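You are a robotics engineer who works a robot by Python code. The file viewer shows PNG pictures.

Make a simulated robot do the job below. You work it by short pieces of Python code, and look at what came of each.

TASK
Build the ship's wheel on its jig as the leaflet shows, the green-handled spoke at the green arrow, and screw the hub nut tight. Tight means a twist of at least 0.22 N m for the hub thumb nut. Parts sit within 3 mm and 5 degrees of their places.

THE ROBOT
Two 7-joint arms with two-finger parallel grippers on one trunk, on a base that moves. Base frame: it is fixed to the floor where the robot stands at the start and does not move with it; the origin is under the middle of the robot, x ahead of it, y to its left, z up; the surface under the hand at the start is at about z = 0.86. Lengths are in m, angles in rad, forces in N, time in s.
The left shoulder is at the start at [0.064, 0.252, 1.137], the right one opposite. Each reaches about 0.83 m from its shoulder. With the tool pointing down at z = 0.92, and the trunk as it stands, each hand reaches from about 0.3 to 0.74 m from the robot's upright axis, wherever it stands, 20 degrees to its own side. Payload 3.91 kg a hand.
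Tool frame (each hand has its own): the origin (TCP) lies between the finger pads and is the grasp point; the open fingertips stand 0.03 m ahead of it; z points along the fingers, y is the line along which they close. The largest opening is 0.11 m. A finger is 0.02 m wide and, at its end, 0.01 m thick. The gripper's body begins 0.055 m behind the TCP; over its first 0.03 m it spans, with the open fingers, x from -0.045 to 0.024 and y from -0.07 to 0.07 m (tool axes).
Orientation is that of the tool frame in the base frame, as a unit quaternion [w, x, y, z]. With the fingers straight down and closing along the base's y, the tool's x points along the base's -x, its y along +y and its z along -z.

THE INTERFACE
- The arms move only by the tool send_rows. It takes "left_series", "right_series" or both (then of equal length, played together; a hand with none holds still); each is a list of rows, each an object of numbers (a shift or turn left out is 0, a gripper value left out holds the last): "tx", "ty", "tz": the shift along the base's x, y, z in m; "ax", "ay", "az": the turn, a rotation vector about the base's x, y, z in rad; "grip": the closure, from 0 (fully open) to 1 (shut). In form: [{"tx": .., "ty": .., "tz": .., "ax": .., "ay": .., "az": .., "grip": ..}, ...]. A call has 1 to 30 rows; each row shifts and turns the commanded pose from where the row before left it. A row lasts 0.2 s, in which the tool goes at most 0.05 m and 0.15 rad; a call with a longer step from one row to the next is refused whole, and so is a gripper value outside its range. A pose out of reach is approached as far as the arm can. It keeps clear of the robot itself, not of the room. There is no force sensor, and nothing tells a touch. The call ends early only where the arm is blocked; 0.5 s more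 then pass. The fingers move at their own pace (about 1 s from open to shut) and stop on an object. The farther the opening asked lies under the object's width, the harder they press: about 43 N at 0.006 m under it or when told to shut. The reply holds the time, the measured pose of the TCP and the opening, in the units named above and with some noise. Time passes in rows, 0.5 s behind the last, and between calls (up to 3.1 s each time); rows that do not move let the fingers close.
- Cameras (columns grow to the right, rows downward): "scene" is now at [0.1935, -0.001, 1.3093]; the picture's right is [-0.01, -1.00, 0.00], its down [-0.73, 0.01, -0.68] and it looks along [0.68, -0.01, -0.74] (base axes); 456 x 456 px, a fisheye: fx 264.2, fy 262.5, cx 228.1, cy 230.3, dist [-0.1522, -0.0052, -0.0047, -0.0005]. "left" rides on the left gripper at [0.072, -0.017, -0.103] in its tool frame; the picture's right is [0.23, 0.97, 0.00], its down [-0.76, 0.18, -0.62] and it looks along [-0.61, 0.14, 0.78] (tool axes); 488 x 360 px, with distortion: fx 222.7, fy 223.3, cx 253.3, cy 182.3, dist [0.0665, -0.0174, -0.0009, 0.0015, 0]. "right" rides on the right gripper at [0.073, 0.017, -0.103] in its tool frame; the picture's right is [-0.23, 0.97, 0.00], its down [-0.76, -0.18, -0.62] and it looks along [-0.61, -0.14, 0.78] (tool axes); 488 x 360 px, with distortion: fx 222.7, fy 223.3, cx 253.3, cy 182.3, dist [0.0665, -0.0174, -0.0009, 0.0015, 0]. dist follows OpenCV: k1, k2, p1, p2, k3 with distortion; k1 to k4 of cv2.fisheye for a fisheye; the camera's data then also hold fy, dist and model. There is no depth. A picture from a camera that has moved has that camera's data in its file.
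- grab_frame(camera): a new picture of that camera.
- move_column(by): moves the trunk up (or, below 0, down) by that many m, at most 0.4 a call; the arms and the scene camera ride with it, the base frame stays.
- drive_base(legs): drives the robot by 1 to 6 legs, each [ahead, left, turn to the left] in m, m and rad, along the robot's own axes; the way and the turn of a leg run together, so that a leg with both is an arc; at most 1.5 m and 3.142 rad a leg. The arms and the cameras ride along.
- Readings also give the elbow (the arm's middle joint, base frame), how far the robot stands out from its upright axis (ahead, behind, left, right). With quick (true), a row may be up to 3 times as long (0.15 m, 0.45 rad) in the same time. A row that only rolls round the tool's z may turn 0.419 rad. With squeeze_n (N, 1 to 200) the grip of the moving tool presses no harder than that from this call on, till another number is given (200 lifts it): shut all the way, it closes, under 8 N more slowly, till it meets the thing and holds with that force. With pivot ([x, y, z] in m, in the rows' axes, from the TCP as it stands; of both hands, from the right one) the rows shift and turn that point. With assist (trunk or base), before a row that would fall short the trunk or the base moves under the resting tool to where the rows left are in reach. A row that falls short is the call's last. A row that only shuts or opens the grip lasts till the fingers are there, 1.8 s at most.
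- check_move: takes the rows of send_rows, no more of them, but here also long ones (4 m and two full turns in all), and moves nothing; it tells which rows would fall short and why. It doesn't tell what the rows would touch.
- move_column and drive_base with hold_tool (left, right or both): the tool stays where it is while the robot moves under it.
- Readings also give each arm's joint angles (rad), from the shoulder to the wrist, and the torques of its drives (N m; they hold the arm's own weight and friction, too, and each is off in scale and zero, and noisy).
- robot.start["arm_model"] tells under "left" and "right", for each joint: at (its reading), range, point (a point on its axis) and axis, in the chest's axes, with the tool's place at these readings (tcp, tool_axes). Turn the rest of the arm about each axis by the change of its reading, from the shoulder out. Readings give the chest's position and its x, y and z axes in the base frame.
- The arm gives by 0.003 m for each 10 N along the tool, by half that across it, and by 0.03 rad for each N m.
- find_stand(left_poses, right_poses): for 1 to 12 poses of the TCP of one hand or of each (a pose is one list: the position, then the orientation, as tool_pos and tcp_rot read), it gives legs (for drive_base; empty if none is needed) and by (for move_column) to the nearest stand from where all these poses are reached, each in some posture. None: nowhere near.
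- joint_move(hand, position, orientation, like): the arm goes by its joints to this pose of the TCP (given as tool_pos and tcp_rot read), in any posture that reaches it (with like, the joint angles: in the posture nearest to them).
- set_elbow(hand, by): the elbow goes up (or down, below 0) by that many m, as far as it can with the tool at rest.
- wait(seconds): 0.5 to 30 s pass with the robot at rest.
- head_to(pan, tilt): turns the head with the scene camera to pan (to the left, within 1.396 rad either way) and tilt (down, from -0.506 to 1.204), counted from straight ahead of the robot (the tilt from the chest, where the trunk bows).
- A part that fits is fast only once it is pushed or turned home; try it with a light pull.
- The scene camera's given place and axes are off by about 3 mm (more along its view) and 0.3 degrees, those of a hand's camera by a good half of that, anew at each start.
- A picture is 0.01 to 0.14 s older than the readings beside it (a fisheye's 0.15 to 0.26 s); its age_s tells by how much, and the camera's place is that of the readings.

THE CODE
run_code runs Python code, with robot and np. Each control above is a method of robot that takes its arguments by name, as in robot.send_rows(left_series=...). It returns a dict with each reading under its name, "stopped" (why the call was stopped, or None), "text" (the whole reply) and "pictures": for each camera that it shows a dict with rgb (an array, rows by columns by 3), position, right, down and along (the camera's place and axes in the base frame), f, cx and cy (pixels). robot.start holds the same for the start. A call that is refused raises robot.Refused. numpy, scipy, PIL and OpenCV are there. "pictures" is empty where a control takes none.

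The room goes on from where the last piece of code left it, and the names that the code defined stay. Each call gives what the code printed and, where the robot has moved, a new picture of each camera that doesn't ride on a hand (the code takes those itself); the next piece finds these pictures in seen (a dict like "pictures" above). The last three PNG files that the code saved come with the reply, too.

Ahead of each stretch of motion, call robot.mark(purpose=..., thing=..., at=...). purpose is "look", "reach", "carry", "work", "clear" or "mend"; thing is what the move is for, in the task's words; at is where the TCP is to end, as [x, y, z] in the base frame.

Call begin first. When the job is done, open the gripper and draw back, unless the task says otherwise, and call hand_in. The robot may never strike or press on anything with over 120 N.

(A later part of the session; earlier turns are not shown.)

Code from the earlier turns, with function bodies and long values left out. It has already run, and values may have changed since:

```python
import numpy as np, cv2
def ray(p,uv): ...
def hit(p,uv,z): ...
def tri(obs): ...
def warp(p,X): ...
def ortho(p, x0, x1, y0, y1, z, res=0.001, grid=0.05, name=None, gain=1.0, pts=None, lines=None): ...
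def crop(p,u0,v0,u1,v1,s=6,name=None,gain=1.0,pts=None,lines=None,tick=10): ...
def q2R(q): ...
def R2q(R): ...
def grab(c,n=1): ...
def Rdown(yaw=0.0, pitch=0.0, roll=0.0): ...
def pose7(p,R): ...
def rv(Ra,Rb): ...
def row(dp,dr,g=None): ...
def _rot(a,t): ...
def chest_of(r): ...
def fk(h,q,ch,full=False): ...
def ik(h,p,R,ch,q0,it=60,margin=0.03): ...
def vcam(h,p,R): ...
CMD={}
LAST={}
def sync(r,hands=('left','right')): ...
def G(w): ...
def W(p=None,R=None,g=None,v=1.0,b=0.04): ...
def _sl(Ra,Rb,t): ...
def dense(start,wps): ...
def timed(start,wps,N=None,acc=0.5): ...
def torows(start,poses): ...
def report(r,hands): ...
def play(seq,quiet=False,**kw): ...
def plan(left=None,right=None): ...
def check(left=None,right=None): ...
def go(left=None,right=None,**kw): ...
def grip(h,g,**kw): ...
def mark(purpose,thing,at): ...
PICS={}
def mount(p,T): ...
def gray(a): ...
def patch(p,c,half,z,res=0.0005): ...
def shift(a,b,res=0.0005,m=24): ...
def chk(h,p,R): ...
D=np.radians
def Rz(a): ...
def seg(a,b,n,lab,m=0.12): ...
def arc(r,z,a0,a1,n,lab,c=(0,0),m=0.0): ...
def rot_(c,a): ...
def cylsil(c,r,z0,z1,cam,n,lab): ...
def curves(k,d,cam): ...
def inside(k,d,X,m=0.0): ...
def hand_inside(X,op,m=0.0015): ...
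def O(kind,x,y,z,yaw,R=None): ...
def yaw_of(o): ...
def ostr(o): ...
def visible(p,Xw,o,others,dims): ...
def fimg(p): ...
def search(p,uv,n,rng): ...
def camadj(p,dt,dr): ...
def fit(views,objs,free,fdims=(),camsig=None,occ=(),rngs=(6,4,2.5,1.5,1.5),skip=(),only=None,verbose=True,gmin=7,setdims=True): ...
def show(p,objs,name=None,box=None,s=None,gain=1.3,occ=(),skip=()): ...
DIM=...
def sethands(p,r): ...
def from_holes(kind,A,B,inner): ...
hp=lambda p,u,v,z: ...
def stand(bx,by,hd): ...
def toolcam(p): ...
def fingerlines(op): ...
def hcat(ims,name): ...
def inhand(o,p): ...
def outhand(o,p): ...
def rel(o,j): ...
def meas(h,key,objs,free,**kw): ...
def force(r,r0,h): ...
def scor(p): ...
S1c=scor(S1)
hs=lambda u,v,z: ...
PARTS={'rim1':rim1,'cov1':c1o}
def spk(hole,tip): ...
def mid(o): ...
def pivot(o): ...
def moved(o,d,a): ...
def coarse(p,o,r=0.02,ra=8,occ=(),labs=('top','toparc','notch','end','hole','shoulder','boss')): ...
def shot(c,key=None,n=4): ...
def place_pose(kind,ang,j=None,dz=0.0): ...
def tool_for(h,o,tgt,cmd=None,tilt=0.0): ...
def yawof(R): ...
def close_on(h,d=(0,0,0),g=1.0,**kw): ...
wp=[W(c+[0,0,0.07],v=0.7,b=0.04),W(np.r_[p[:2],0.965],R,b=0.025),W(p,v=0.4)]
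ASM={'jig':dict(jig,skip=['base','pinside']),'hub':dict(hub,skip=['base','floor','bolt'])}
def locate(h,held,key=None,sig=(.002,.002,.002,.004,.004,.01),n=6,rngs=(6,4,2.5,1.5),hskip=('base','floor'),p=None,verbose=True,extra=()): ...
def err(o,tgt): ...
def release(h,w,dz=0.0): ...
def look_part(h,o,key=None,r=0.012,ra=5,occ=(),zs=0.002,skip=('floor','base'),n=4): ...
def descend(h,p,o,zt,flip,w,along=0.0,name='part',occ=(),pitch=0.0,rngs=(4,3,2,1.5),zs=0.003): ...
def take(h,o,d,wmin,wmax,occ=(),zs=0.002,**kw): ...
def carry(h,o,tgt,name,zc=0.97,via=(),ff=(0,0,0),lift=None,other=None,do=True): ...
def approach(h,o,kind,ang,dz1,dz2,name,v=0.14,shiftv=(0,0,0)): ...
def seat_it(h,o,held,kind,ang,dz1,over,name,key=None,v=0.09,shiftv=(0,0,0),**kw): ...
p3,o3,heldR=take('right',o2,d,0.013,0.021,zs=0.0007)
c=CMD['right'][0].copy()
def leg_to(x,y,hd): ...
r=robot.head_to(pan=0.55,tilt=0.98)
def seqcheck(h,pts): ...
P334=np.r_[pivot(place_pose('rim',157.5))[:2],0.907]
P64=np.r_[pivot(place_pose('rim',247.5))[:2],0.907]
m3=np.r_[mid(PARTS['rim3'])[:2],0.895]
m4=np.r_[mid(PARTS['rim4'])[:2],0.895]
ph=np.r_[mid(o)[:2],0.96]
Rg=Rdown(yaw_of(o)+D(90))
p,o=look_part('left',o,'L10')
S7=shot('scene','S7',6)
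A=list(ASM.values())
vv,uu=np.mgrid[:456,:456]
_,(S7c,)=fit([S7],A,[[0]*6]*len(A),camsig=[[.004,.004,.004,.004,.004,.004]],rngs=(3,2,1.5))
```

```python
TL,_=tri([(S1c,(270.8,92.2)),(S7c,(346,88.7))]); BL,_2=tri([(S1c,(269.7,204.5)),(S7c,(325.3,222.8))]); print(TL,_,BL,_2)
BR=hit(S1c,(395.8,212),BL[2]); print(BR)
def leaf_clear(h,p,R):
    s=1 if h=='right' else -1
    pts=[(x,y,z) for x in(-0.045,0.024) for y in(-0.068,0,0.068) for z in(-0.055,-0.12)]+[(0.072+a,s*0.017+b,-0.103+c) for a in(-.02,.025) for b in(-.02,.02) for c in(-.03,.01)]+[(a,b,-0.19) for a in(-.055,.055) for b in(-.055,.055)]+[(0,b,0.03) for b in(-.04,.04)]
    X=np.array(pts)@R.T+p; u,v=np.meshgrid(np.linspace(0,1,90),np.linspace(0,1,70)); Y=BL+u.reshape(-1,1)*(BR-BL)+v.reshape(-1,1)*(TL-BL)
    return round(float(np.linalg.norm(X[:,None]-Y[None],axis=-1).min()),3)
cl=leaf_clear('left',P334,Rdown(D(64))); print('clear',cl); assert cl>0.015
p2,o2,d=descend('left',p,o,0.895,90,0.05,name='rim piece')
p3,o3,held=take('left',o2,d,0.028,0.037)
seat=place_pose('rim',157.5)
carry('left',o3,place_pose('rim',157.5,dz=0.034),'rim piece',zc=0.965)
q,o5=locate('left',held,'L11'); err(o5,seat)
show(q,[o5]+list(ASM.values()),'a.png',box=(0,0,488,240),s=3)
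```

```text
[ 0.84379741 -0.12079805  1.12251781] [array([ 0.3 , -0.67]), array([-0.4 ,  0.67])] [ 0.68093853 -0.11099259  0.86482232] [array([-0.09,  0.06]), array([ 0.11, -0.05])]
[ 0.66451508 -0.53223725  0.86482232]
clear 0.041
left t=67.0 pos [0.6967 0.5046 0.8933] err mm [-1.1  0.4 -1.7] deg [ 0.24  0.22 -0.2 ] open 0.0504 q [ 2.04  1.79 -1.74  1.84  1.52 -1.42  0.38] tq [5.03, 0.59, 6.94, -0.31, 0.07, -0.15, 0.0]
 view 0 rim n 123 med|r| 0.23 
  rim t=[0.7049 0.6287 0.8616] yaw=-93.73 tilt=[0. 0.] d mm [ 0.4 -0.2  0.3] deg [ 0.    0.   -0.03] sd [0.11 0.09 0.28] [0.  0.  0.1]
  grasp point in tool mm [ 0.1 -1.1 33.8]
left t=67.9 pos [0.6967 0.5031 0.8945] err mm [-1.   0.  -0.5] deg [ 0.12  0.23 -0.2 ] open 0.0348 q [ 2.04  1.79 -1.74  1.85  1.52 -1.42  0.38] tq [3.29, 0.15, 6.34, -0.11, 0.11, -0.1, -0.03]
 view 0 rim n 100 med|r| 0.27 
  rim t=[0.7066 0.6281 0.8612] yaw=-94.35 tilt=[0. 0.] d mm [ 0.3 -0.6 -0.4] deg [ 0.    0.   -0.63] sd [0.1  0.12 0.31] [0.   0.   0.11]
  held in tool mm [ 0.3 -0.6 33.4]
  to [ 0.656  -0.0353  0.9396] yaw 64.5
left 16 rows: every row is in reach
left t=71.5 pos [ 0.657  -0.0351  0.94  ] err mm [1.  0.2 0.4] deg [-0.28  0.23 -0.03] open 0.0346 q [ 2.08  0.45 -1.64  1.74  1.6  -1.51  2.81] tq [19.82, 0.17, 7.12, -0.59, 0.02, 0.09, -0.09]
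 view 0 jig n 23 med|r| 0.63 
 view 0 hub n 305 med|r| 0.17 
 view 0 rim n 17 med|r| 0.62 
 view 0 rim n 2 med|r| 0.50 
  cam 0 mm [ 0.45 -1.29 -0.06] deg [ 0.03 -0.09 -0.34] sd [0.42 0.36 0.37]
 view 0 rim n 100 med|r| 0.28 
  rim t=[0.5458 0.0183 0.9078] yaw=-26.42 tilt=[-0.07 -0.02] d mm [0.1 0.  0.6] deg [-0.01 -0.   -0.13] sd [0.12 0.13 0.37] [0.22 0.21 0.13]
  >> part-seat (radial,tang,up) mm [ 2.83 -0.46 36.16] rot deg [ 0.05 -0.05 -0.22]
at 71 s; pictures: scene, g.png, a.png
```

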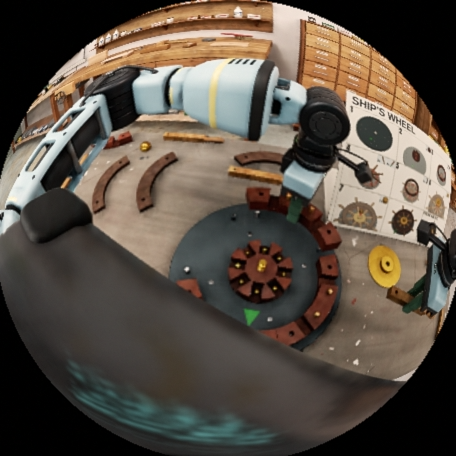

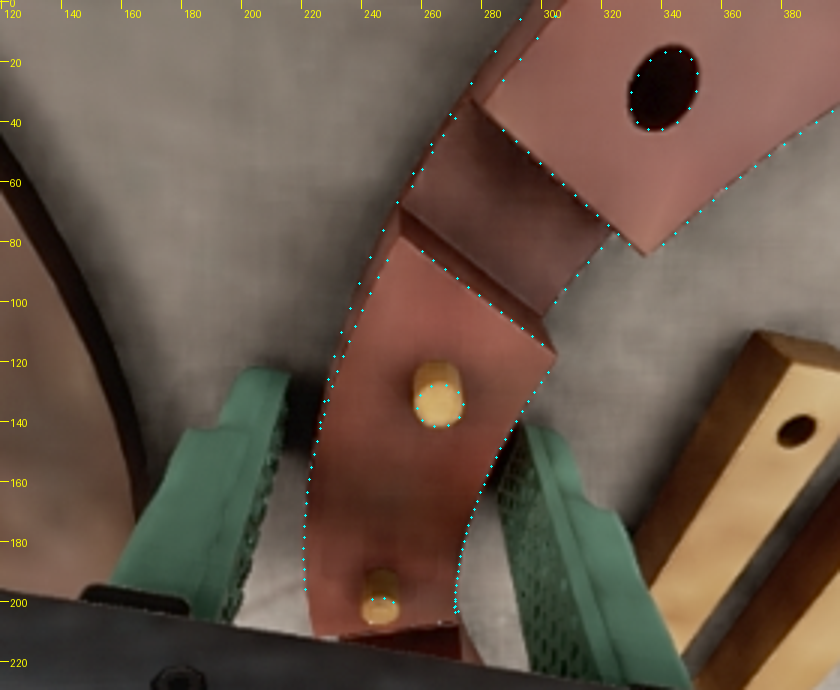

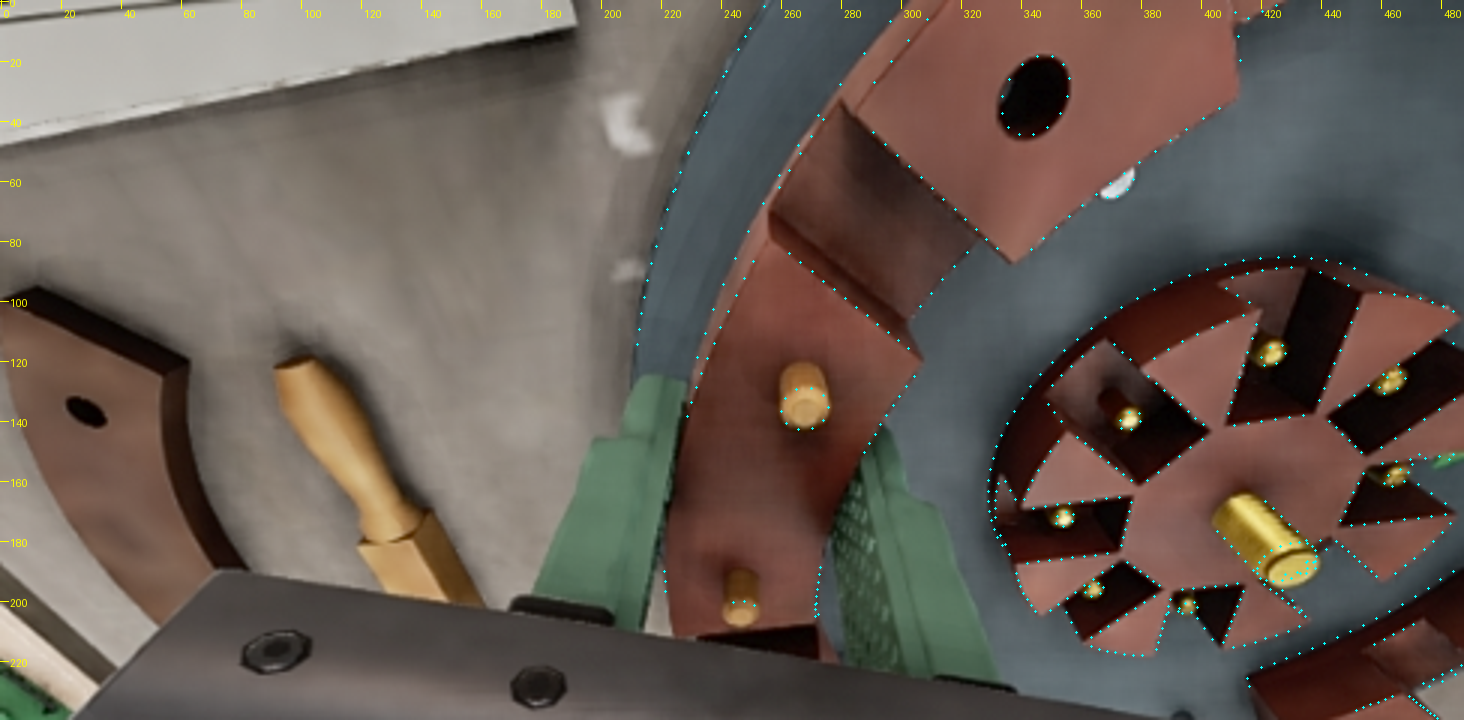

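```python
held=inhand(o5,q); L11c=q
approach('left',o5,'rim',157.5,0.031,0.0168,'rim piece')
q,o6=locate('left',held,'L12'); err(o6,seat)
# let hub and rims settle relative to the jig, from several views
V=[L11c,q,S7c]; A=[ASM['jig'],ASM['hub'],ASM['rimA'],ASM['rimB'],dict(outhand(held,L11c),views=[0],skip=['base','floor']),dict(o6,views=[1],skip=['base','floor'])]
fr=[.0005,.0005,0,0,0,.005]
os_,vs=fit(V,A,[[0]*6,[.0005,.0005,0,0,0,.01],fr,fr,[.002,.002,.002,.003,.003,.01],[.002,.002,.002,.003,.003,.01]],camsig=[[.002,.002,.002,.002,.002,.005]]*3,rngs=(2,1.5)); err(os_[-1],seat)
show(vs[1],os_[:4]+[os_[5]],'a.png',box=(190,0,488,240),s=4)
```

```text
left t=72.4 pos [ 0.6537 -0.0326  0.9181] err mm [ 0.   1.  -2.2] deg [-0.12  0.19  0.17] open 0.0346 q [ 2.04  0.45 -1.66  1.75  1.56 -1.49  2.82] tq [18.39, -0.31, 7.12, -0.74, 0.01, -0.06, -0.11]
 view 0 jig n 29 med|r| 0.49 
 view 0 hub n 245 med|r| 0.18 
 view 0 rim n 5 med|r| 0.15 
  cam 0 mm [-0.64 -1.67 -0.42] deg [ 0.09 -0.02 -0.27] sd [0.39 0.33 0.33]
 view 0 rim n 99 med|r| 0.24 
  rim t=[0.5423 0.0195 0.8873] yaw=-26.03 tilt=[-0.03 -0.01] d mm [-0. -0. -0.] deg [-0.02  0.01  0.04] sd [0.12 0.13 0.38] [0.22 0.21 0.13]
  >> part-seat (radial,tang,up) mm [-0.91 -0.07 15.57] rot deg [ 0.02 -0.02  0.17]
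 view 0 jig n 27 med|r| 0.30 
 view 0 hub n 305 med|r| 0.17 
 view 0 rim n 17 med|r| 0.62 
 view 0 rim n 3 med|r| 0.47 
 view 0 rim n 99 med|r| 0.24 
 view 1 jig n 30 med|r| 0.39 
 view 1 hub n 244 med|r| 0.18 
 view 1 rim n 5 med|r| 0.54 
 view 1 rim n 99 med|r| 0.24 
 view 2 jig n 271 med|r| 0.19 
 view 2 hub n 327 med|r| 0.23 
 view 2 rim n 12 med|r| 0.18 
 view 2 rim n 197 med|r| 0.17 
  hub t=[0.5432 0.0193 0.872 ] yaw=176.28 tilt=[0. 0.] d mm [-0.1 -0.2  0. ] deg [ 0.    0.   -0.02] sd [0.16 0.16 0.  ] [0.   0.   0.11]
  rim t=[0.5432 0.0198 0.8718] yaw=153.90 tilt=[0. 0.] d mm [-0.2  0.1  0. ] deg [0.  0.  0.1] sd [0.36 0.38 0.  ] [0.   0.   0.23]
  rim t=[0.5434 0.0195 0.8718] yaw=-116.19 tilt=[0. 0.] d mm [0.1 0.  0. ] deg [0.   0.   0.01] sd [0.28 0.22 0.  ] [0.   0.   0.15]
  rim t=[0.5458 0.0179 0.9081] yaw=-26.44 tilt=[-0.07 -0.01] d mm [-0.  -0.4  0.3] deg [-0.01  0.   -0.02] sd [0.23 0.31 0.44] [0.17 0.16 0.17]
  rim t=[0.5422 0.0193 0.8873] yaw=-26.04 tilt=[-0.02  0.  ] d mm [-0.1 -0.2  0. ] deg [-0.01  0.01 -0.01] sd [0.21 0.29 0.44] [0.17 0.16 0.17]
  cam 0 mm [-0.15 -0.34  0.24] deg [-0.01 -0.04 -0.03] sd [0.38 0.34 0.31]
  cam 1 mm [-0.11 -0.26  0.02] deg [ 0.02 -0.02 -0.02] sd [0.35 0.31 0.31]
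  cam 2 mm [0.31 0.06 0.06] deg [-0.01  0.04 -0.01] sd [0.64 0.77 0.6 ]
  >> part-seat (radial,tang,up) mm [-0.87 -0.3  15.59] rot deg [ 0.01 -0.02  0.16]
at 72 s; pictures: scene, a.png
```

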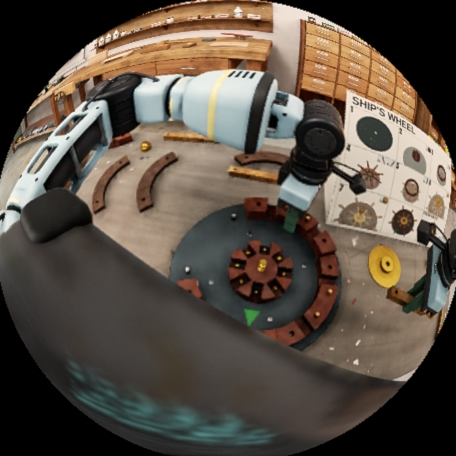

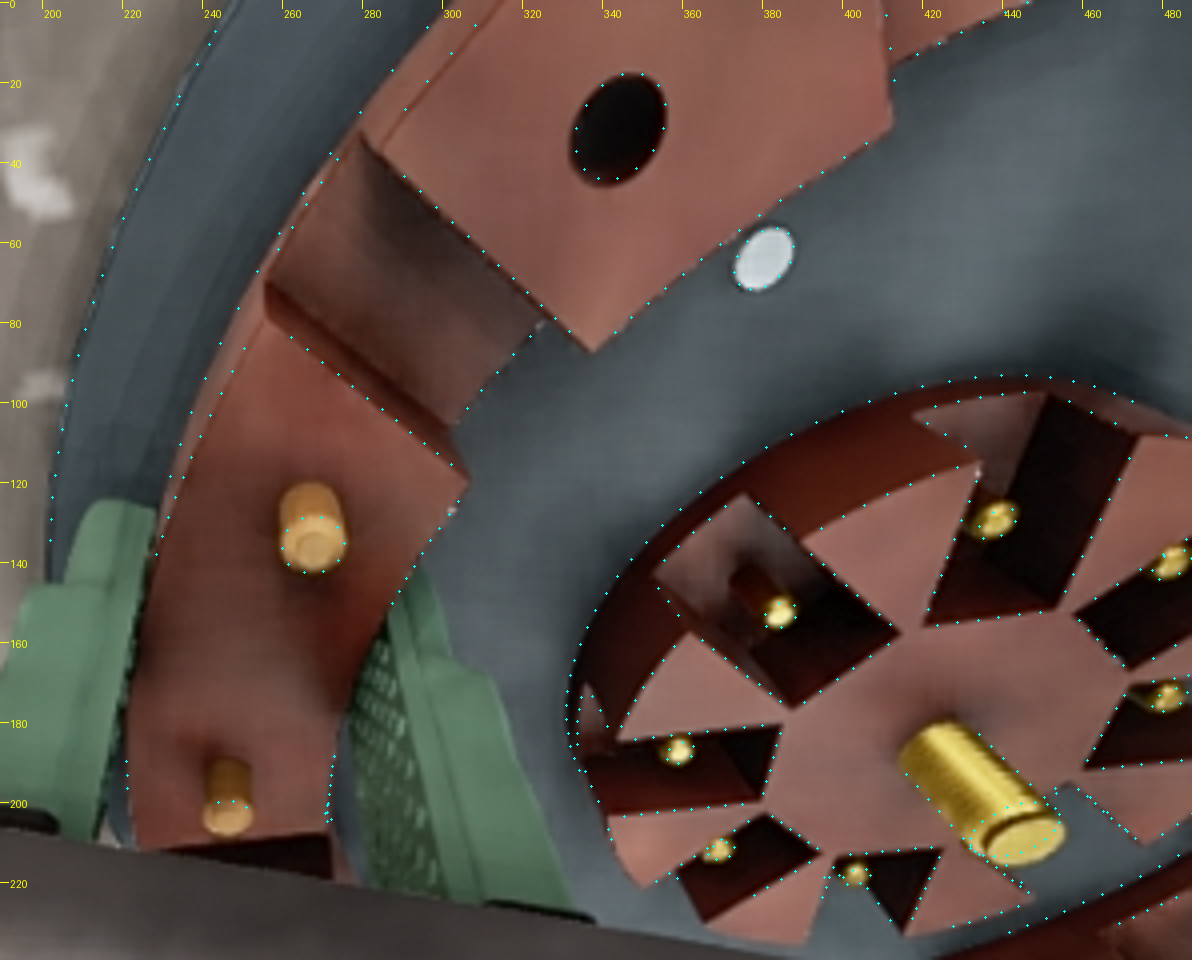

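```python
held=inhand(o6,q)
q,o7,d,e,r0=seat_it('left',o6,held,'rim',157.5,0.0142,0.006,'rim piece','L13')
assert d[2]<2.0 and np.abs(e[:2]).max()<1.2
c=CMD['left'][0].copy()
mark('clear','rim piece',c+[0,0,0.06]); release('left',0.052,0.0055)
ASM['rimC']=dict(seat,skip=['base','floor','pin'])
o=PARTS['rim4']; ph=np.r_[mid(o)[:2],0.955]; Rg=Rdown(yaw_of(o)-D(90))
wp=[W(c+[0,0,0.07],v=0.7,b=0.03),W(ph+[0,0,0.018],Rg,G(0.056),b=0.018),W(ph)]; check(left=wp)
mark('reach','rim piece',ph); go(left=wp)
p,o=look_part('left',o,'L14'); show(p,[o,PARTS['nut']],'a.png',box=(0,0,488,230),s=3)
```

```text
left t=73.8 pos [ 0.6565 -0.033   0.9049] err mm [2.  1.  6.2] deg [-0.22  0.13  0.08] open 0.0346 q [ 2.01  0.44 -1.68  1.73  1.54 -1.46  2.81] tq [10.62, -1.63, 1.76, -0.46, -0.49, 0.41, -0.14]
  F [ -0.49  -3.36 -18.64   0.05  -0.35  -0.04]
  >> part-seat (radial,tang,up) mm [ 1.36 -0.39  2.24] rot deg [-0.02 -0.14 -0.22]
Traceback (most recent call last):
  File "code50", line 4, in <module>
    assert d[2]<2.0 and np.abs(e[:2]).max()<1.2
           ^^^^^^^^^^^^^^^^^^^^^^^^^^^^^^^^^^^^
AssertionError
at 74 s; pictures: scene
```

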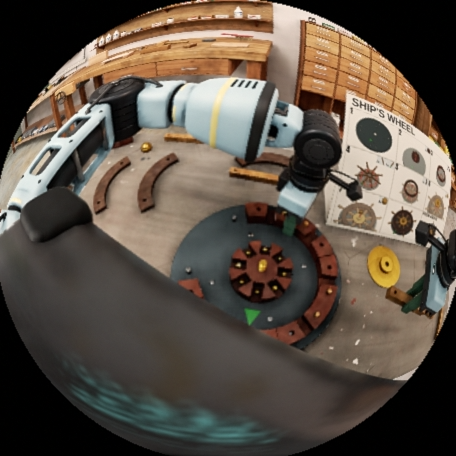

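```python
q,o7=locate('left',held,p=PICS['L13']); err(o7,seat)
show(q,[o7]+list(ASM.values()),'a.png',box=(190,0,488,240),s=4)
S=shot('scene','S8',6); S['mask']=S7['mask']; A=list(ASM.values())
os_,(Sx,)=fit([S],A+[dict(seat,skip=['base','floor'])],[[0]*6]*len(A)+[[.002,.002,.002,0,0,.01]],camsig=[[.004,.004,.004,.004,.004,.004]],rngs=(2,1.5)); err(os_[-1],seat)
crop(Sx,235,185,350,290,8,name='b.png')
```

```text
view 0 jig n 29 med|r| 0.25 
 view 0 hub n 163 med|r| 0.16 
 view 0 rim n 8 med|r| 0.28 
  cam 0 mm [-0.11 -0.77  0.17] deg [-0.03 -0.01 -0.3 ] sd [0.41 0.34 0.3 ]
 view 0 rim n 101 med|r| 0.25 
  rim t=[0.5446 0.019  0.8737] yaw=-26.42 tilt=[-0.11  0.08] d mm [ 0.  -0.  -0.1] deg [-0.02  0.04 -0.03] sd [0.11 0.13 0.38] [0.22 0.21 0.12]
  >> part-seat (radial,tang,up) mm [ 1.36 -0.39  2.24] rot deg [-0.02 -0.14 -0.22]
 view 0 jig n 205 med|r| 0.24 
 view 0 hub n 327 med|r| 0.23 
 view 0 rim n 16 med|r| 0.28 
 view 0 rim n 198 med|r| 0.15 
 view 0 rim n 115 med|r| 0.18 
  rim t=[0.5442 0.0201 0.8722] yaw=-26.21 tilt=[0. 0.] d mm [0.9 0.6 0.4] deg [ 0.    0.   -0.01] sd [0.89 0.46 1.37] [0.   0.   0.34]
  cam 0 mm [1.75 0.34 2.07] deg [-0.16  0.08 -0.02] sd [1.   0.96 0.75]
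  >> part-seat (radial,tang,up) mm [0.51 0.91 0.43] rot deg [ 0.    0.   -0.01]
at 74 s; pictures: a.png, b.png
```

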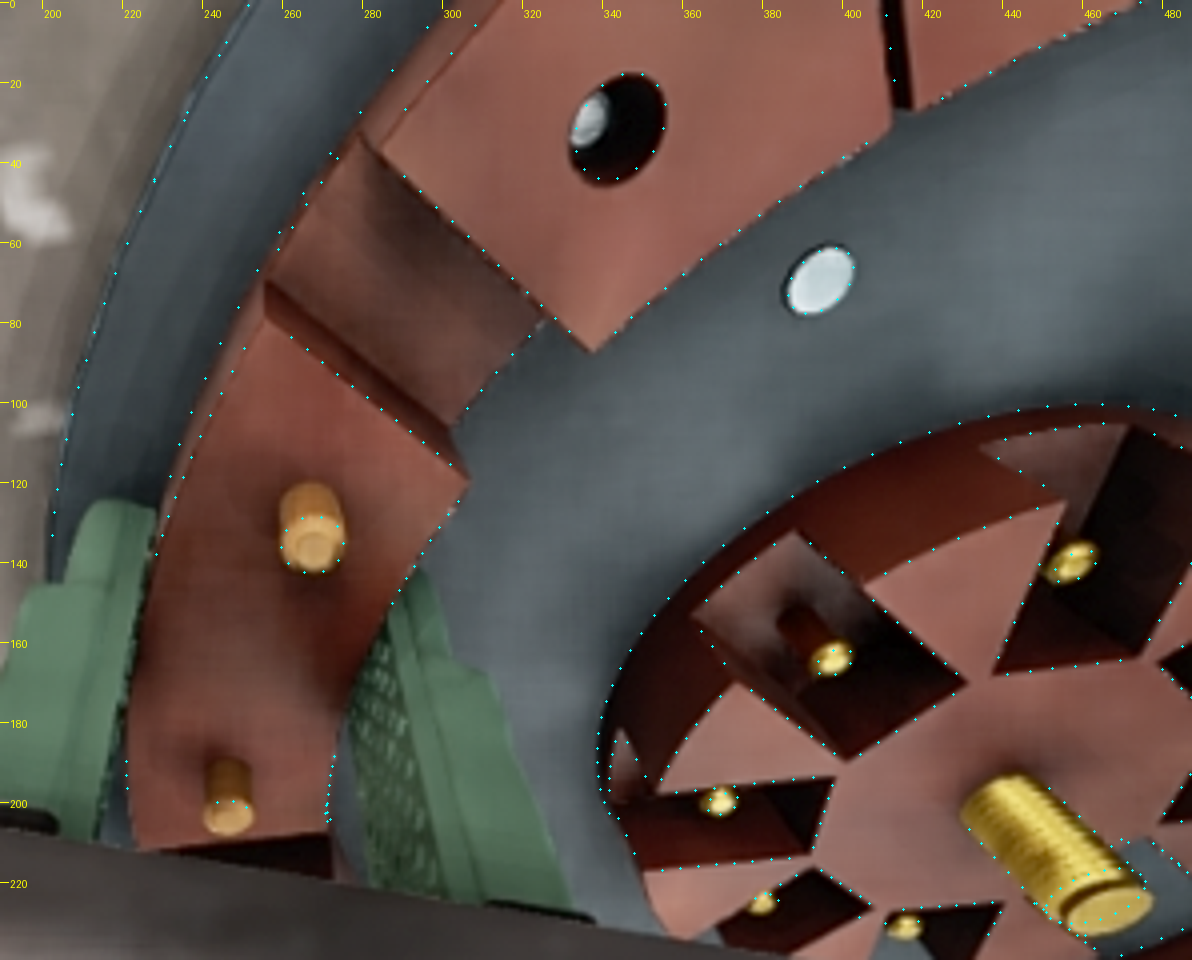

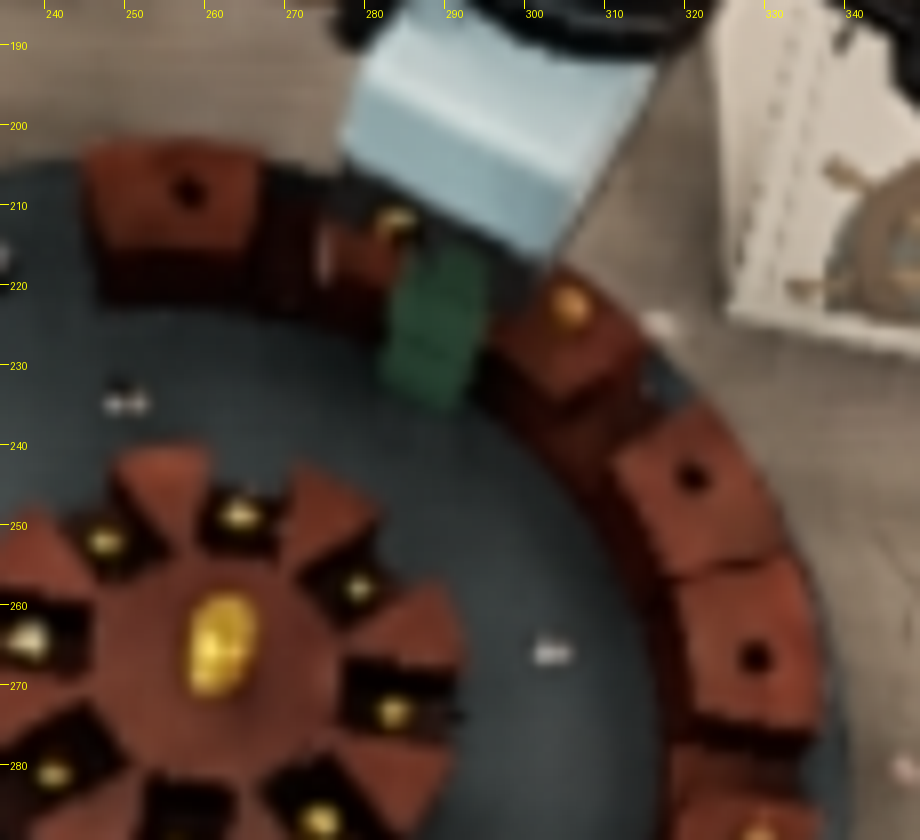

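```python
c=CMD['left'][0].copy()
mark('clear','rim piece',c+[0,0,0.06]); release('left',0.052,0.0055)
ASM['rimC']=dict(seat,skip=['base','floor','pin'])
o=PARTS['rim4']; ph=np.r_[mid(o)[:2],0.955]; Rg=Rdown(yaw_of(o)-D(90))
wp=[W(c+[0,0,0.07],v=0.7,b=0.03),W(ph+[0,0,0.018],Rg,G(0.056),b=0.018),W(ph)]; check(left=wp)
mark('reach','rim piece',ph); go(left=wp)
p,o=look_part('left',o,'L14'); 
cs=[.001,.001,.0007,.001,.001,.003]
r3=dict(O('rim',0.7047,0.6289,0.86,D(-93.7)),views=[0,1]); r4=dict(o,t=np.r_[o['t'][:2],0.86],views=[2])
os_,vs=fit([PICS['L10'],p2,p],[r3,r4],[[.003,.003,0,0,0,.01]]*2,[('rim',k) for k in ['Ri','Ro','H','al','hr','w','ph','pr','hf','ah','ap']],camsig=[cs]*3,rngs=(3,2,1.5))
show(vs[2],[os_[1],PARTS['nut']],'a.png',box=(100,0,488,230),s=3)
```

```text
left t=74.5 pos [ 0.655  -0.034   0.9029] err mm [ 0.5 -0.  -1.3] deg [-0.06  0.1   0.18] open 0.0518 q [ 2.01  0.44 -1.68  1.74  1.53 -1.45  2.81] tq [18.11, -0.29, 7.0, -0.83, -0.07, 0.09, -0.14]
left 17 rows: every row is in reach
left t=78.6 pos [0.8862 0.5261 0.956 ] err mm [-1.4  0.3  1. ] deg [-0.31  0.33 -0.02] open 0.0553 q [ 2.08  1.19 -1.61  0.82  1.59 -1.58  1.52] tq [13.94, -0.7, 4.1, -0.21, -0.02, -0.02, -0.01]
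  coarse 11.9 [-2.  1.] 1.0
 view 0 rim n 172 med|r| 0.15 {'top': 82, 'hole': 22, 'pin': 20, 'notch': 48}
  rim t=[1.0111 0.5185 0.8604] yaw=176.52 tilt=[0. 0.] d mm [ 0.7 -0.7  0.4] deg [ 0.    0.   -0.69] sd [0.08 0.13 0.31] [0.   0.   0.11]
  in tool mm [-1.   0.6 95.8] tcp-cmd [-0.  -0.3  1.2]
 view 0 rim n 249 med|r| 0.18 
 view 1 rim n 155 med|r| 0.17 
 view 2 rim n 202 med|r| 0.18 
  rim t=[0.7045 0.6287 0.86  ] yaw=-93.69 tilt=[0. 0.] d mm [-0.2 -0.2  0. ] deg [0.   0.   0.01] sd [0.7  0.72 0.  ] [0.   0.   0.13]
  rim t=[1.011  0.5185 0.86  ] yaw=176.55 tilt=[0. 0.] d mm [-0.1 -0.   0. ] deg [0.   0.   0.03] sd [0.98 0.97 0.  ] [0.   0.   0.19]
  cam 0 mm [ 0.12 -0.09 -0.17] deg [0. 0. 0.] sd [0.7  0.7  0.44]
  cam 1 mm [-0.1   0.11 -0.33] deg [ 0. -0. -0.] sd [0.7  0.7  0.44]
  cam 2 mm [0.01 0.   0.62] deg [ 0.01  0.   -0.  ] sd [0.95 0.95 0.45]
  dims {'rim.Ri': (np.float64(0.10804), np.float64(0.0001)), 'rim.Ro': (np.float64(0.14162), np.float64(0.00011)), 'rim.H': (np.float64(0.02695), np.float64(0.00045)), 'rim.al': (np.float64(0.77953), np.float64(0.00213)), 'rim.hr': (np.float64(0.00466), np.float64(7e-05)), 'rim.w': (np.float64(0.01928), np.float64(0.00011)), 'rim.ph': (np.float64(0.03661), np.float64(0.00048)), 'rim.pr': (np.float64(0.00385), np.float64(9e-05)), 'rim.hf': (np.float64(0.00899), np.float64(0.00068)), 'rim.ah': (np.float64(0.59327), np.float64(0.001)), 'rim.ap': (np.float64(0.19201), np.float64(0.00104))}
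at 79 s; pictures: scene, a.png
```

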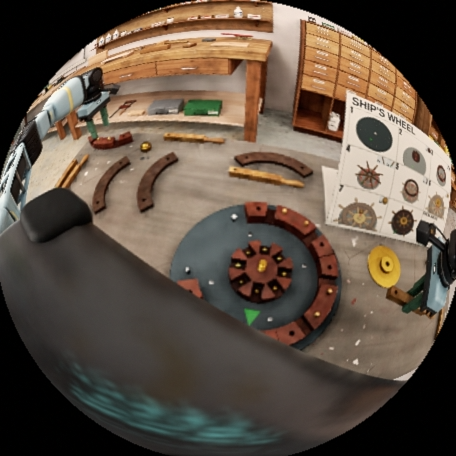

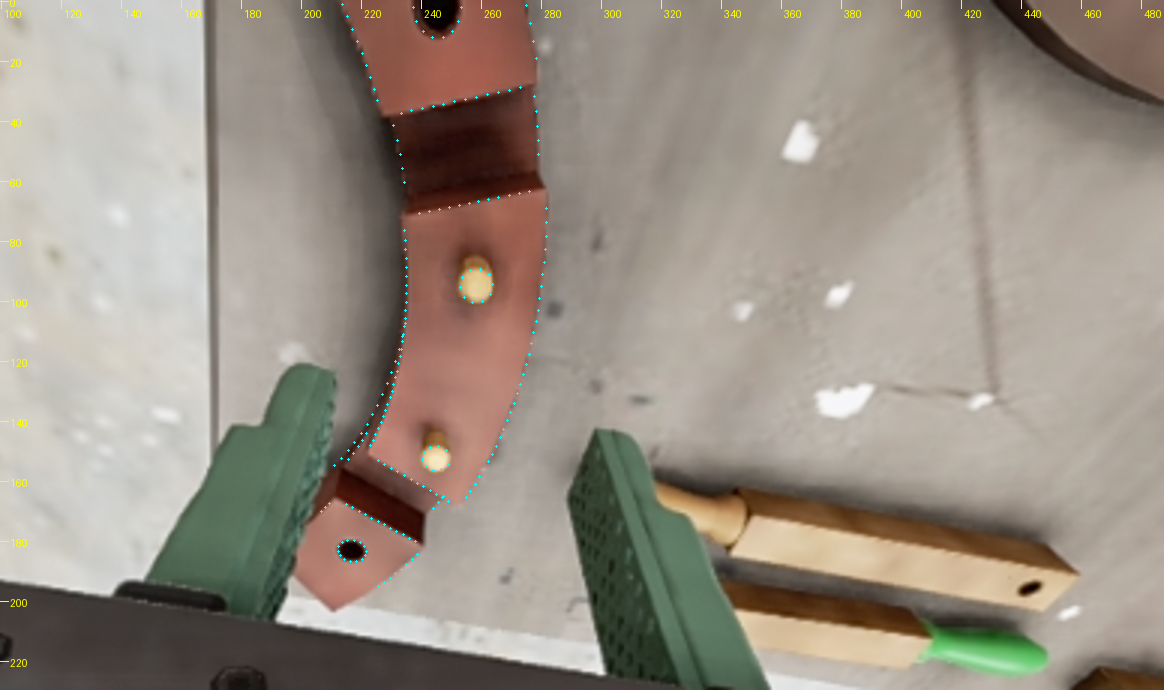

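```python
DIM['rim'].update(Ri=0.108,Ro=0.1418,H=0.0262,hf=0.0081,ph=0.0359,w=0.0192,ah=D(34),ap=D(11),al=0.7798)
(o,),_=fit([p],[o],[[.003,.003,.002,0,0,.01]],skip=['floor','base'],rngs=(2,1.5))
p2,o2,d=descend('left',p,o,0.895,-90,0.05,name='rim piece')
p3,o3,held=take('left',o2,d,0.028,0.037)
seat=place_pose('rim',247.5)
carry('left',o3,place_pose('rim',247.5,dz=0.034),'rim piece',zc=0.965)
q,o5=locate('left',held,'L15'); err(o5,seat)
show(q,[o5]+list(ASM.values()),'a.png',box=(0,0,488,240),s=3)
```

```text
view 0 rim n 172 med|r| 0.15 
  rim t=[1.011  0.5187 0.8598] yaw=176.61 tilt=[0. 0.] d mm [-0.1  0.  -0.6] deg [0.   0.   0.09] sd [0.08 0.12 0.3 ] [0.   0.   0.11]
left t=79.8 pos [0.8872 0.526  0.8948] err mm [ 1.  -0.4 -0.2] deg [-0.31  0.33  0.07] open 0.0505 q [ 1.93  1.18 -1.6   0.79  1.64 -1.46  1.52] tq [13.48, 1.6, 4.34, -1.85, 0.07, -0.07, -0.03]
 view 0 rim n 113 med|r| 0.18 
  rim t=[1.0107 0.5199 0.8597] yaw=176.65 tilt=[0. 0.] d mm [-0.3  1.2 -0.2] deg [0.   0.   0.04] sd [0.1  0.1  0.33] [0.   0.   0.11]
  grasp point in tool mm [-0.3  1.2 35.9]
left t=80.4 pos [0.8867 0.5266 0.8948] err mm [ 1.7  0.2 -0.2] deg [-0.32  0.17  0.07] open 0.0347 q [ 1.92  1.18 -1.6   0.8   1.63 -1.45  1.52] tq [13.68, 1.32, 4.33, -1.46, 0.07, -0.02, -0.06]
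 view 0 rim n 84 med|r| 0.25 
  rim t=[1.0099 0.5201 0.8606] yaw=176.59 tilt=[0. 0.] d mm [-0.7  0.3  1. ] deg [ 0.    0.   -0.05] sd [0.16 0.11 0.35] [0.   0.   0.15]
  held in tool mm [-1.   0.8 35.8]
  to [0.5976 0.1322 0.9402] yaw -26.2
left 18 rows: every row is in reach
left t=84.5 pos [0.5978 0.133  0.9379] err mm [ 0.2  0.8 -2.3] deg [ 0.22 -0.05 -0.05] open 0.0347 q [ 2.09  0.96 -1.65  2.32  1.56 -1.52  1.3 ] tq [14.29, -0.52, 6.01, -0.42, 0.09, -0.1, -0.01]
 view 0 jig n 36 med|r| 0.28 
 view 0 hub n 219 med|r| 0.27 
  cam 0 mm [ 0.6   1.29 -1.01] deg [-0.1  -0.06 -0.07] sd [0.45 0.35 0.25]
 view 0 rim n 84 med|r| 0.29 
  rim t=[0.5431 0.0206 0.9036] yaw=63.48 tilt=[-0.23  0.23] d mm [-0.2 -0.1 -0. ] deg [ 0.   -0.02 -0.14] sd [0.16 0.16 0.39] [0.22 0.21 0.16]
  >> part-seat (radial,tang,up) mm [ 0.89 -0.06 31.53] rot deg [-0.31  0.1  -0.32]
at 84 s; pictures: scene, g.png, a.png
```

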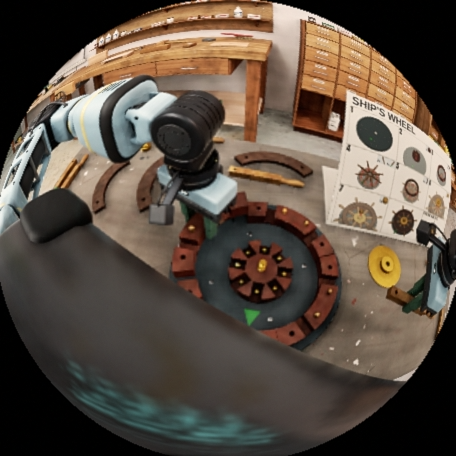

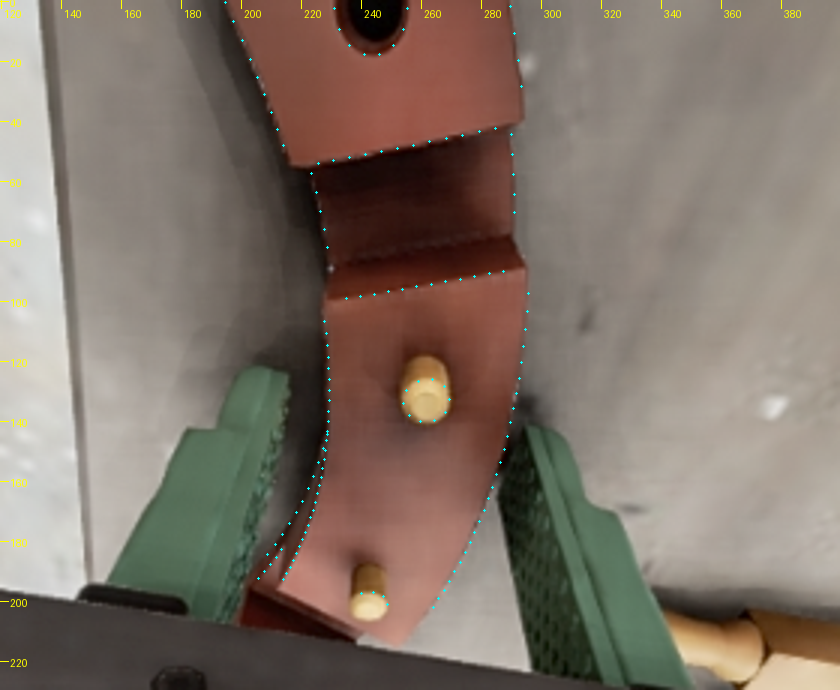

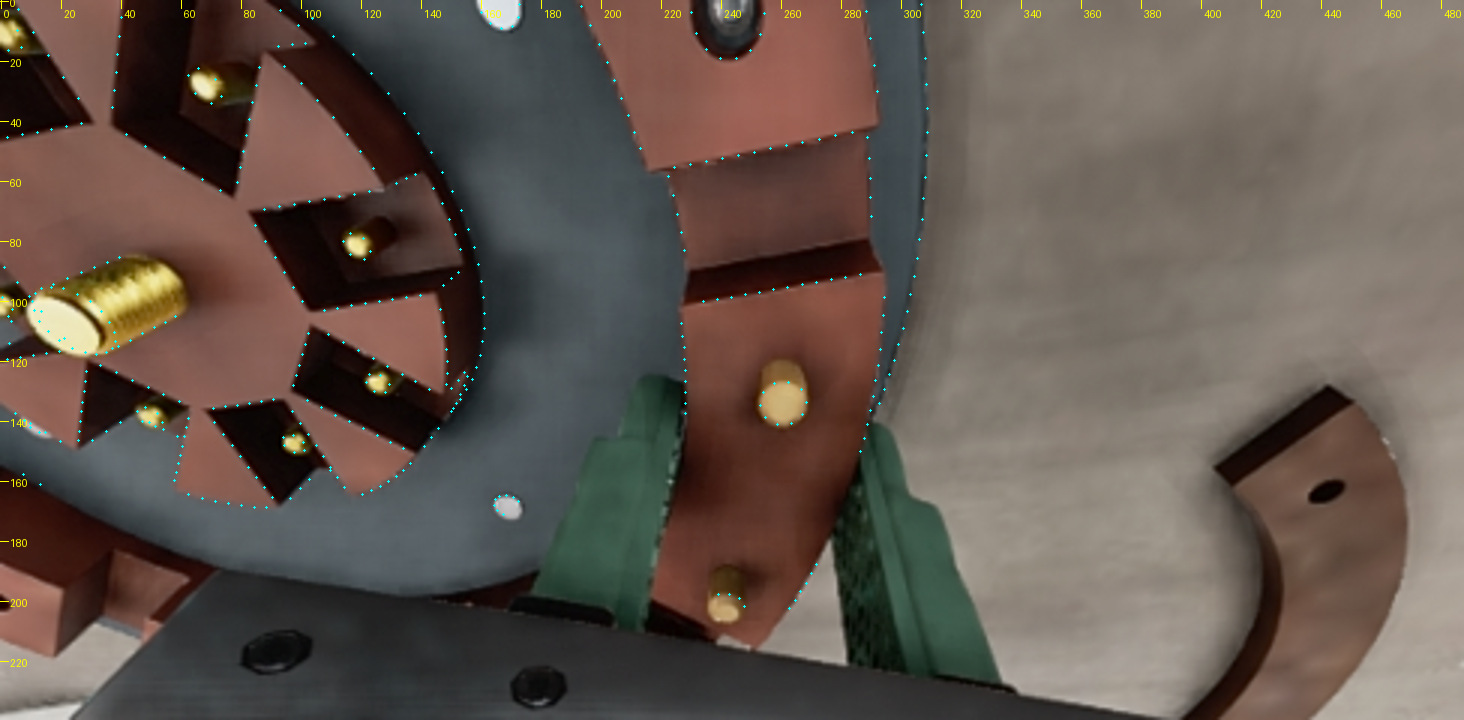

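```python
held=inhand(o5,q); r00=dict(LAST)
r=approach('left',o5,'rim',247.5,0.029,0.0162,'rim piece',shiftv=seat['R'][:,0]*0.0007); print(force(r,r00,'left'))
q,o6=locate('left',held,'L16',verbose=False); d,e=err(o6,seat); assert d[2]<18.5
held=inhand(o6,q)
q,o7,d,e,r0=seat_it('left',o6,held,'rim',247.5,0.0142,0.006,'rim piece','L17')
show(q,[o7]+list(ASM.values()),'a.png',box=(0,0,340,240),s=3)
```

```text
left t=85.3 pos [0.5976 0.1322 0.9238] err mm [ 0.2  0.1 -1.1] deg [ 0.2  -0.16  0.11] open 0.0347 q [ 2.05  0.96 -1.67  2.32  1.52 -1.51  1.31] tq [13.83, 0.18, 5.6, -0.07, -0.06, -0.02, -0.07]
[-0.24  1.13 -1.63 -0.24 -0.12 -0.06]
  >> part-seat (radial,tang,up) mm [ 0.89 -0.05 17.05] rot deg [-0.33 -0.07  0.29]
left t=86.7 pos [0.5984 0.1315 0.9072] err mm [1.4 0.2 5.4] deg [0.36 0.03 0.26] open 0.0347 q [ 2.01  0.95 -1.69  2.31  1.47 -1.48  1.3 ] tq [7.89, -0.5, 2.05, -1.25, -0.32, 0.56, -0.2]
  F [  1.9   -3.5  -17.76   0.     0.19  -0.11]
  >> part-seat (radial,tang,up) mm [ 0.6  -0.29  0.16] rot deg [-0.13  0.07  0.2 ]
at 87 s; pictures: scene, a.png
```

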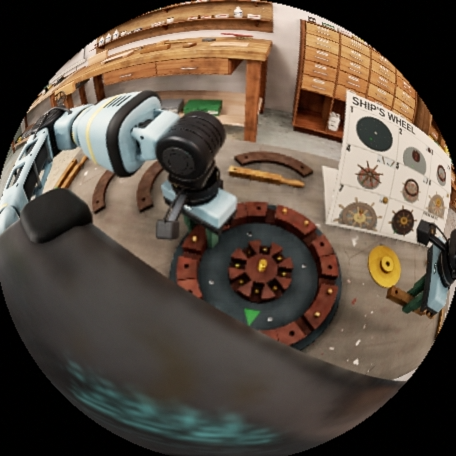

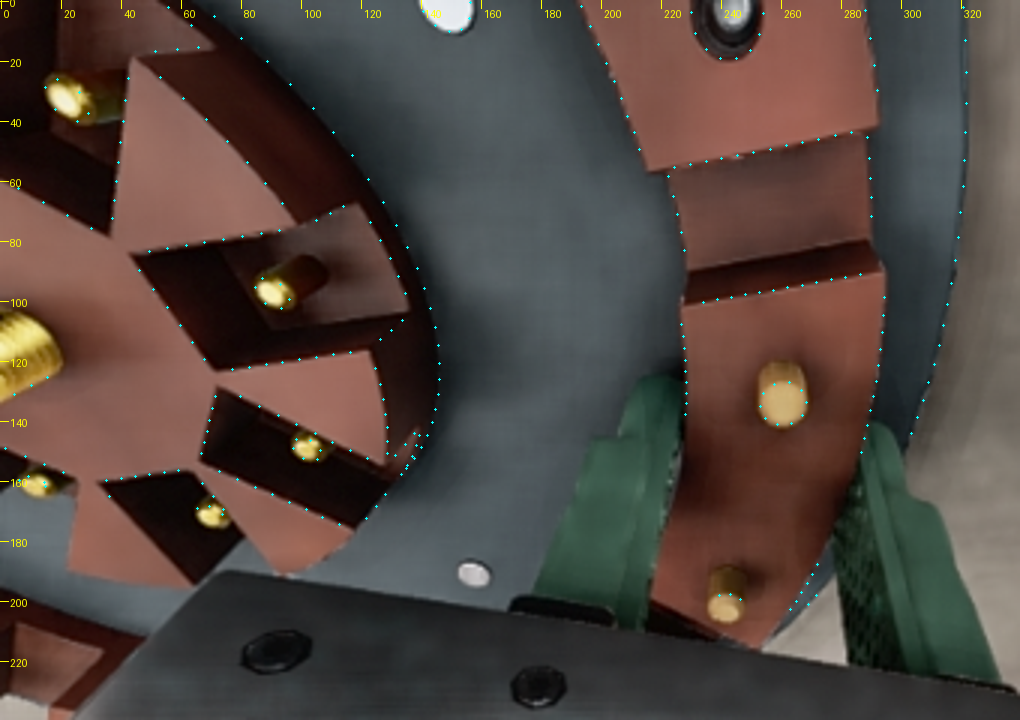

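```python
c=CMD['left'][0].copy()
mark('clear','rim piece',c+[0,0,0.06]); release('left',0.052,0.005)
ASM['rimD']=dict(seat,skip=['base','floor','pin'])
o=PARTS['s7']; ph=np.r_[mid(o)[:2],0.955]; Rg=Rdown(yaw_of(o)+D(180))
wl=[W(c+[0,0,0.07],v=0.7,b=0.03),W(ph+[0,0,0.018],Rg,G(0.036),b=0.018),W(ph)]; check(left=wl)
pR=shot('right'); (oR,),_=fit([pR],[outhand(heldR,pR)],[[.002,.002,.0005,0,0,.02]],skip=['base'],rngs=(4,3,2,1.5)); heldR=inhand(oR,pR)
print('in tool',np.round((pivot(oR)-pR['tcp'])@pR['Rt']*1e3,1))
seatR=place_pose('spoke',45); p,R=tool_for('right',oR,place_pose('spoke',45,dz=0.033)); print(p,yawof(R))
wr=[W(np.r_[p[:2],0.97],R,v=0.5,b=0.02),W(p,v=0.3)]; check(right=wr)
mark('carry','spoke',p); go(left=wl,right=wr)
SP=dict(sig=(.002,.002,.0005,.002,.003,.01),hskip=('base',))
q,o5=locate('right',heldR,'R15',**SP); err(o5,seatR)
show(q,[o5]+list(ASM.values()),'a.png',box=(0,0,488,240),s=3)
pL,oL=look_part('left',o,'L18',zs=0.0007,r=0.006,ra=3); show(pL,[oL,PARTS['s6']],'b.png',box=(100,0,400,230),s=3)
```

```text
left t=87.4 pos [0.5979 0.1312 0.9052] err mm [ 0.9 -0.1 -1.6] deg [0.36 0.03 0.26] open 0.0518 q [ 2.01  0.95 -1.69  2.31  1.47 -1.48  1.3 ] tq [12.72, -0.62, 5.41, 0.6, 0.04, -0.1, -0.07]
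left 15 rows: every row is in reach
 view 0 spoke n 58 med|r| 0.30 
  spoke t=[ 0.4834 -0.2091  0.9539] yaw=-111.10 tilt=[ 0.26 -0.19] d mm [-0.3 -0.   0. ] deg [ 0.    0.   -0.62] sd [0.2  0.14 0.47] [0.   0.   0.22]
in tool [ 0.6 -0.7 32.7]
[ 0.48349897 -0.03802297  0.94373721] -137.9540714000867
right 11 rows: every row is in reach
left t=90.9 pos [0.7554 0.6167 0.9555] err mm [-0.2  0.1  0.5] deg [0.35 0.34 0.36] open 0.0362 q [ 2.08  1.67 -1.59  1.31  1.55 -1.6  -0.  ] tq [5.11, -0.66, 6.57, 0.46, -0.03, -0.03, 0.04]
right t=90.9 pos [ 0.4839 -0.0405  0.9458] err mm [ 0.4 -2.5  2.1] deg [ 0.25 -0.02 -0.1 ] open 0.0169 q [ 2.06  0.21 -1.6   2.09 -1.57  1.54  0.76] tq [15.84, 1.53, 8.5, -1.11, 0.02, 0.1, 0.04]
 view 0 jig n 64 med|r| 0.35 
 view 0 hub n 118 med|r| 0.36 
 view 0 rim n 135 med|r| 0.15 
 view 0 rim n 113 med|r| 0.16 
 view 0 rim n 18 med|r| 0.41 
  cam 0 mm [ 3.44 -2.25 -0.13] deg [-0.07  0.02 -0.03] sd [0.27 0.28 0.13]
 view 0 spoke n 60 med|r| 0.28 
  spoke t=[ 0.5177 -0.0088  0.9144] yaw=-138.17 tilt=[ 0.13 -0.43] d mm [ 0.1  0.  -0.1] deg [ 0.   -0.    0.38] sd [0.19 0.17 0.46] [0.11 0.17 0.28]
  >> part-seat (radial,tang,up) mm [-2.06  4.77 34.65] rot deg [-0.41  0.19  0.53]
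  coarse 14.0 [ 0. -1.] -2.0
 view 0 spoke n 112 med|r| 0.19 {'top': 80, 'hole': 16, 'shoulder': 8, 'end': 8}
  spoke t=[0.8007 0.6143 0.8602] yaw=178.02 tilt=[0. 0.] d mm [0.1 0.  0.2] deg [0.   0.   2.21] sd [0.19 0.09 0.41] [0.   0.   0.14]
  in tool mm [-0.  -1.5 96.3] tcp-cmd [ 0.5 -0.1  1.5]
at 91 s; pictures: scene, a.png, b.png
```

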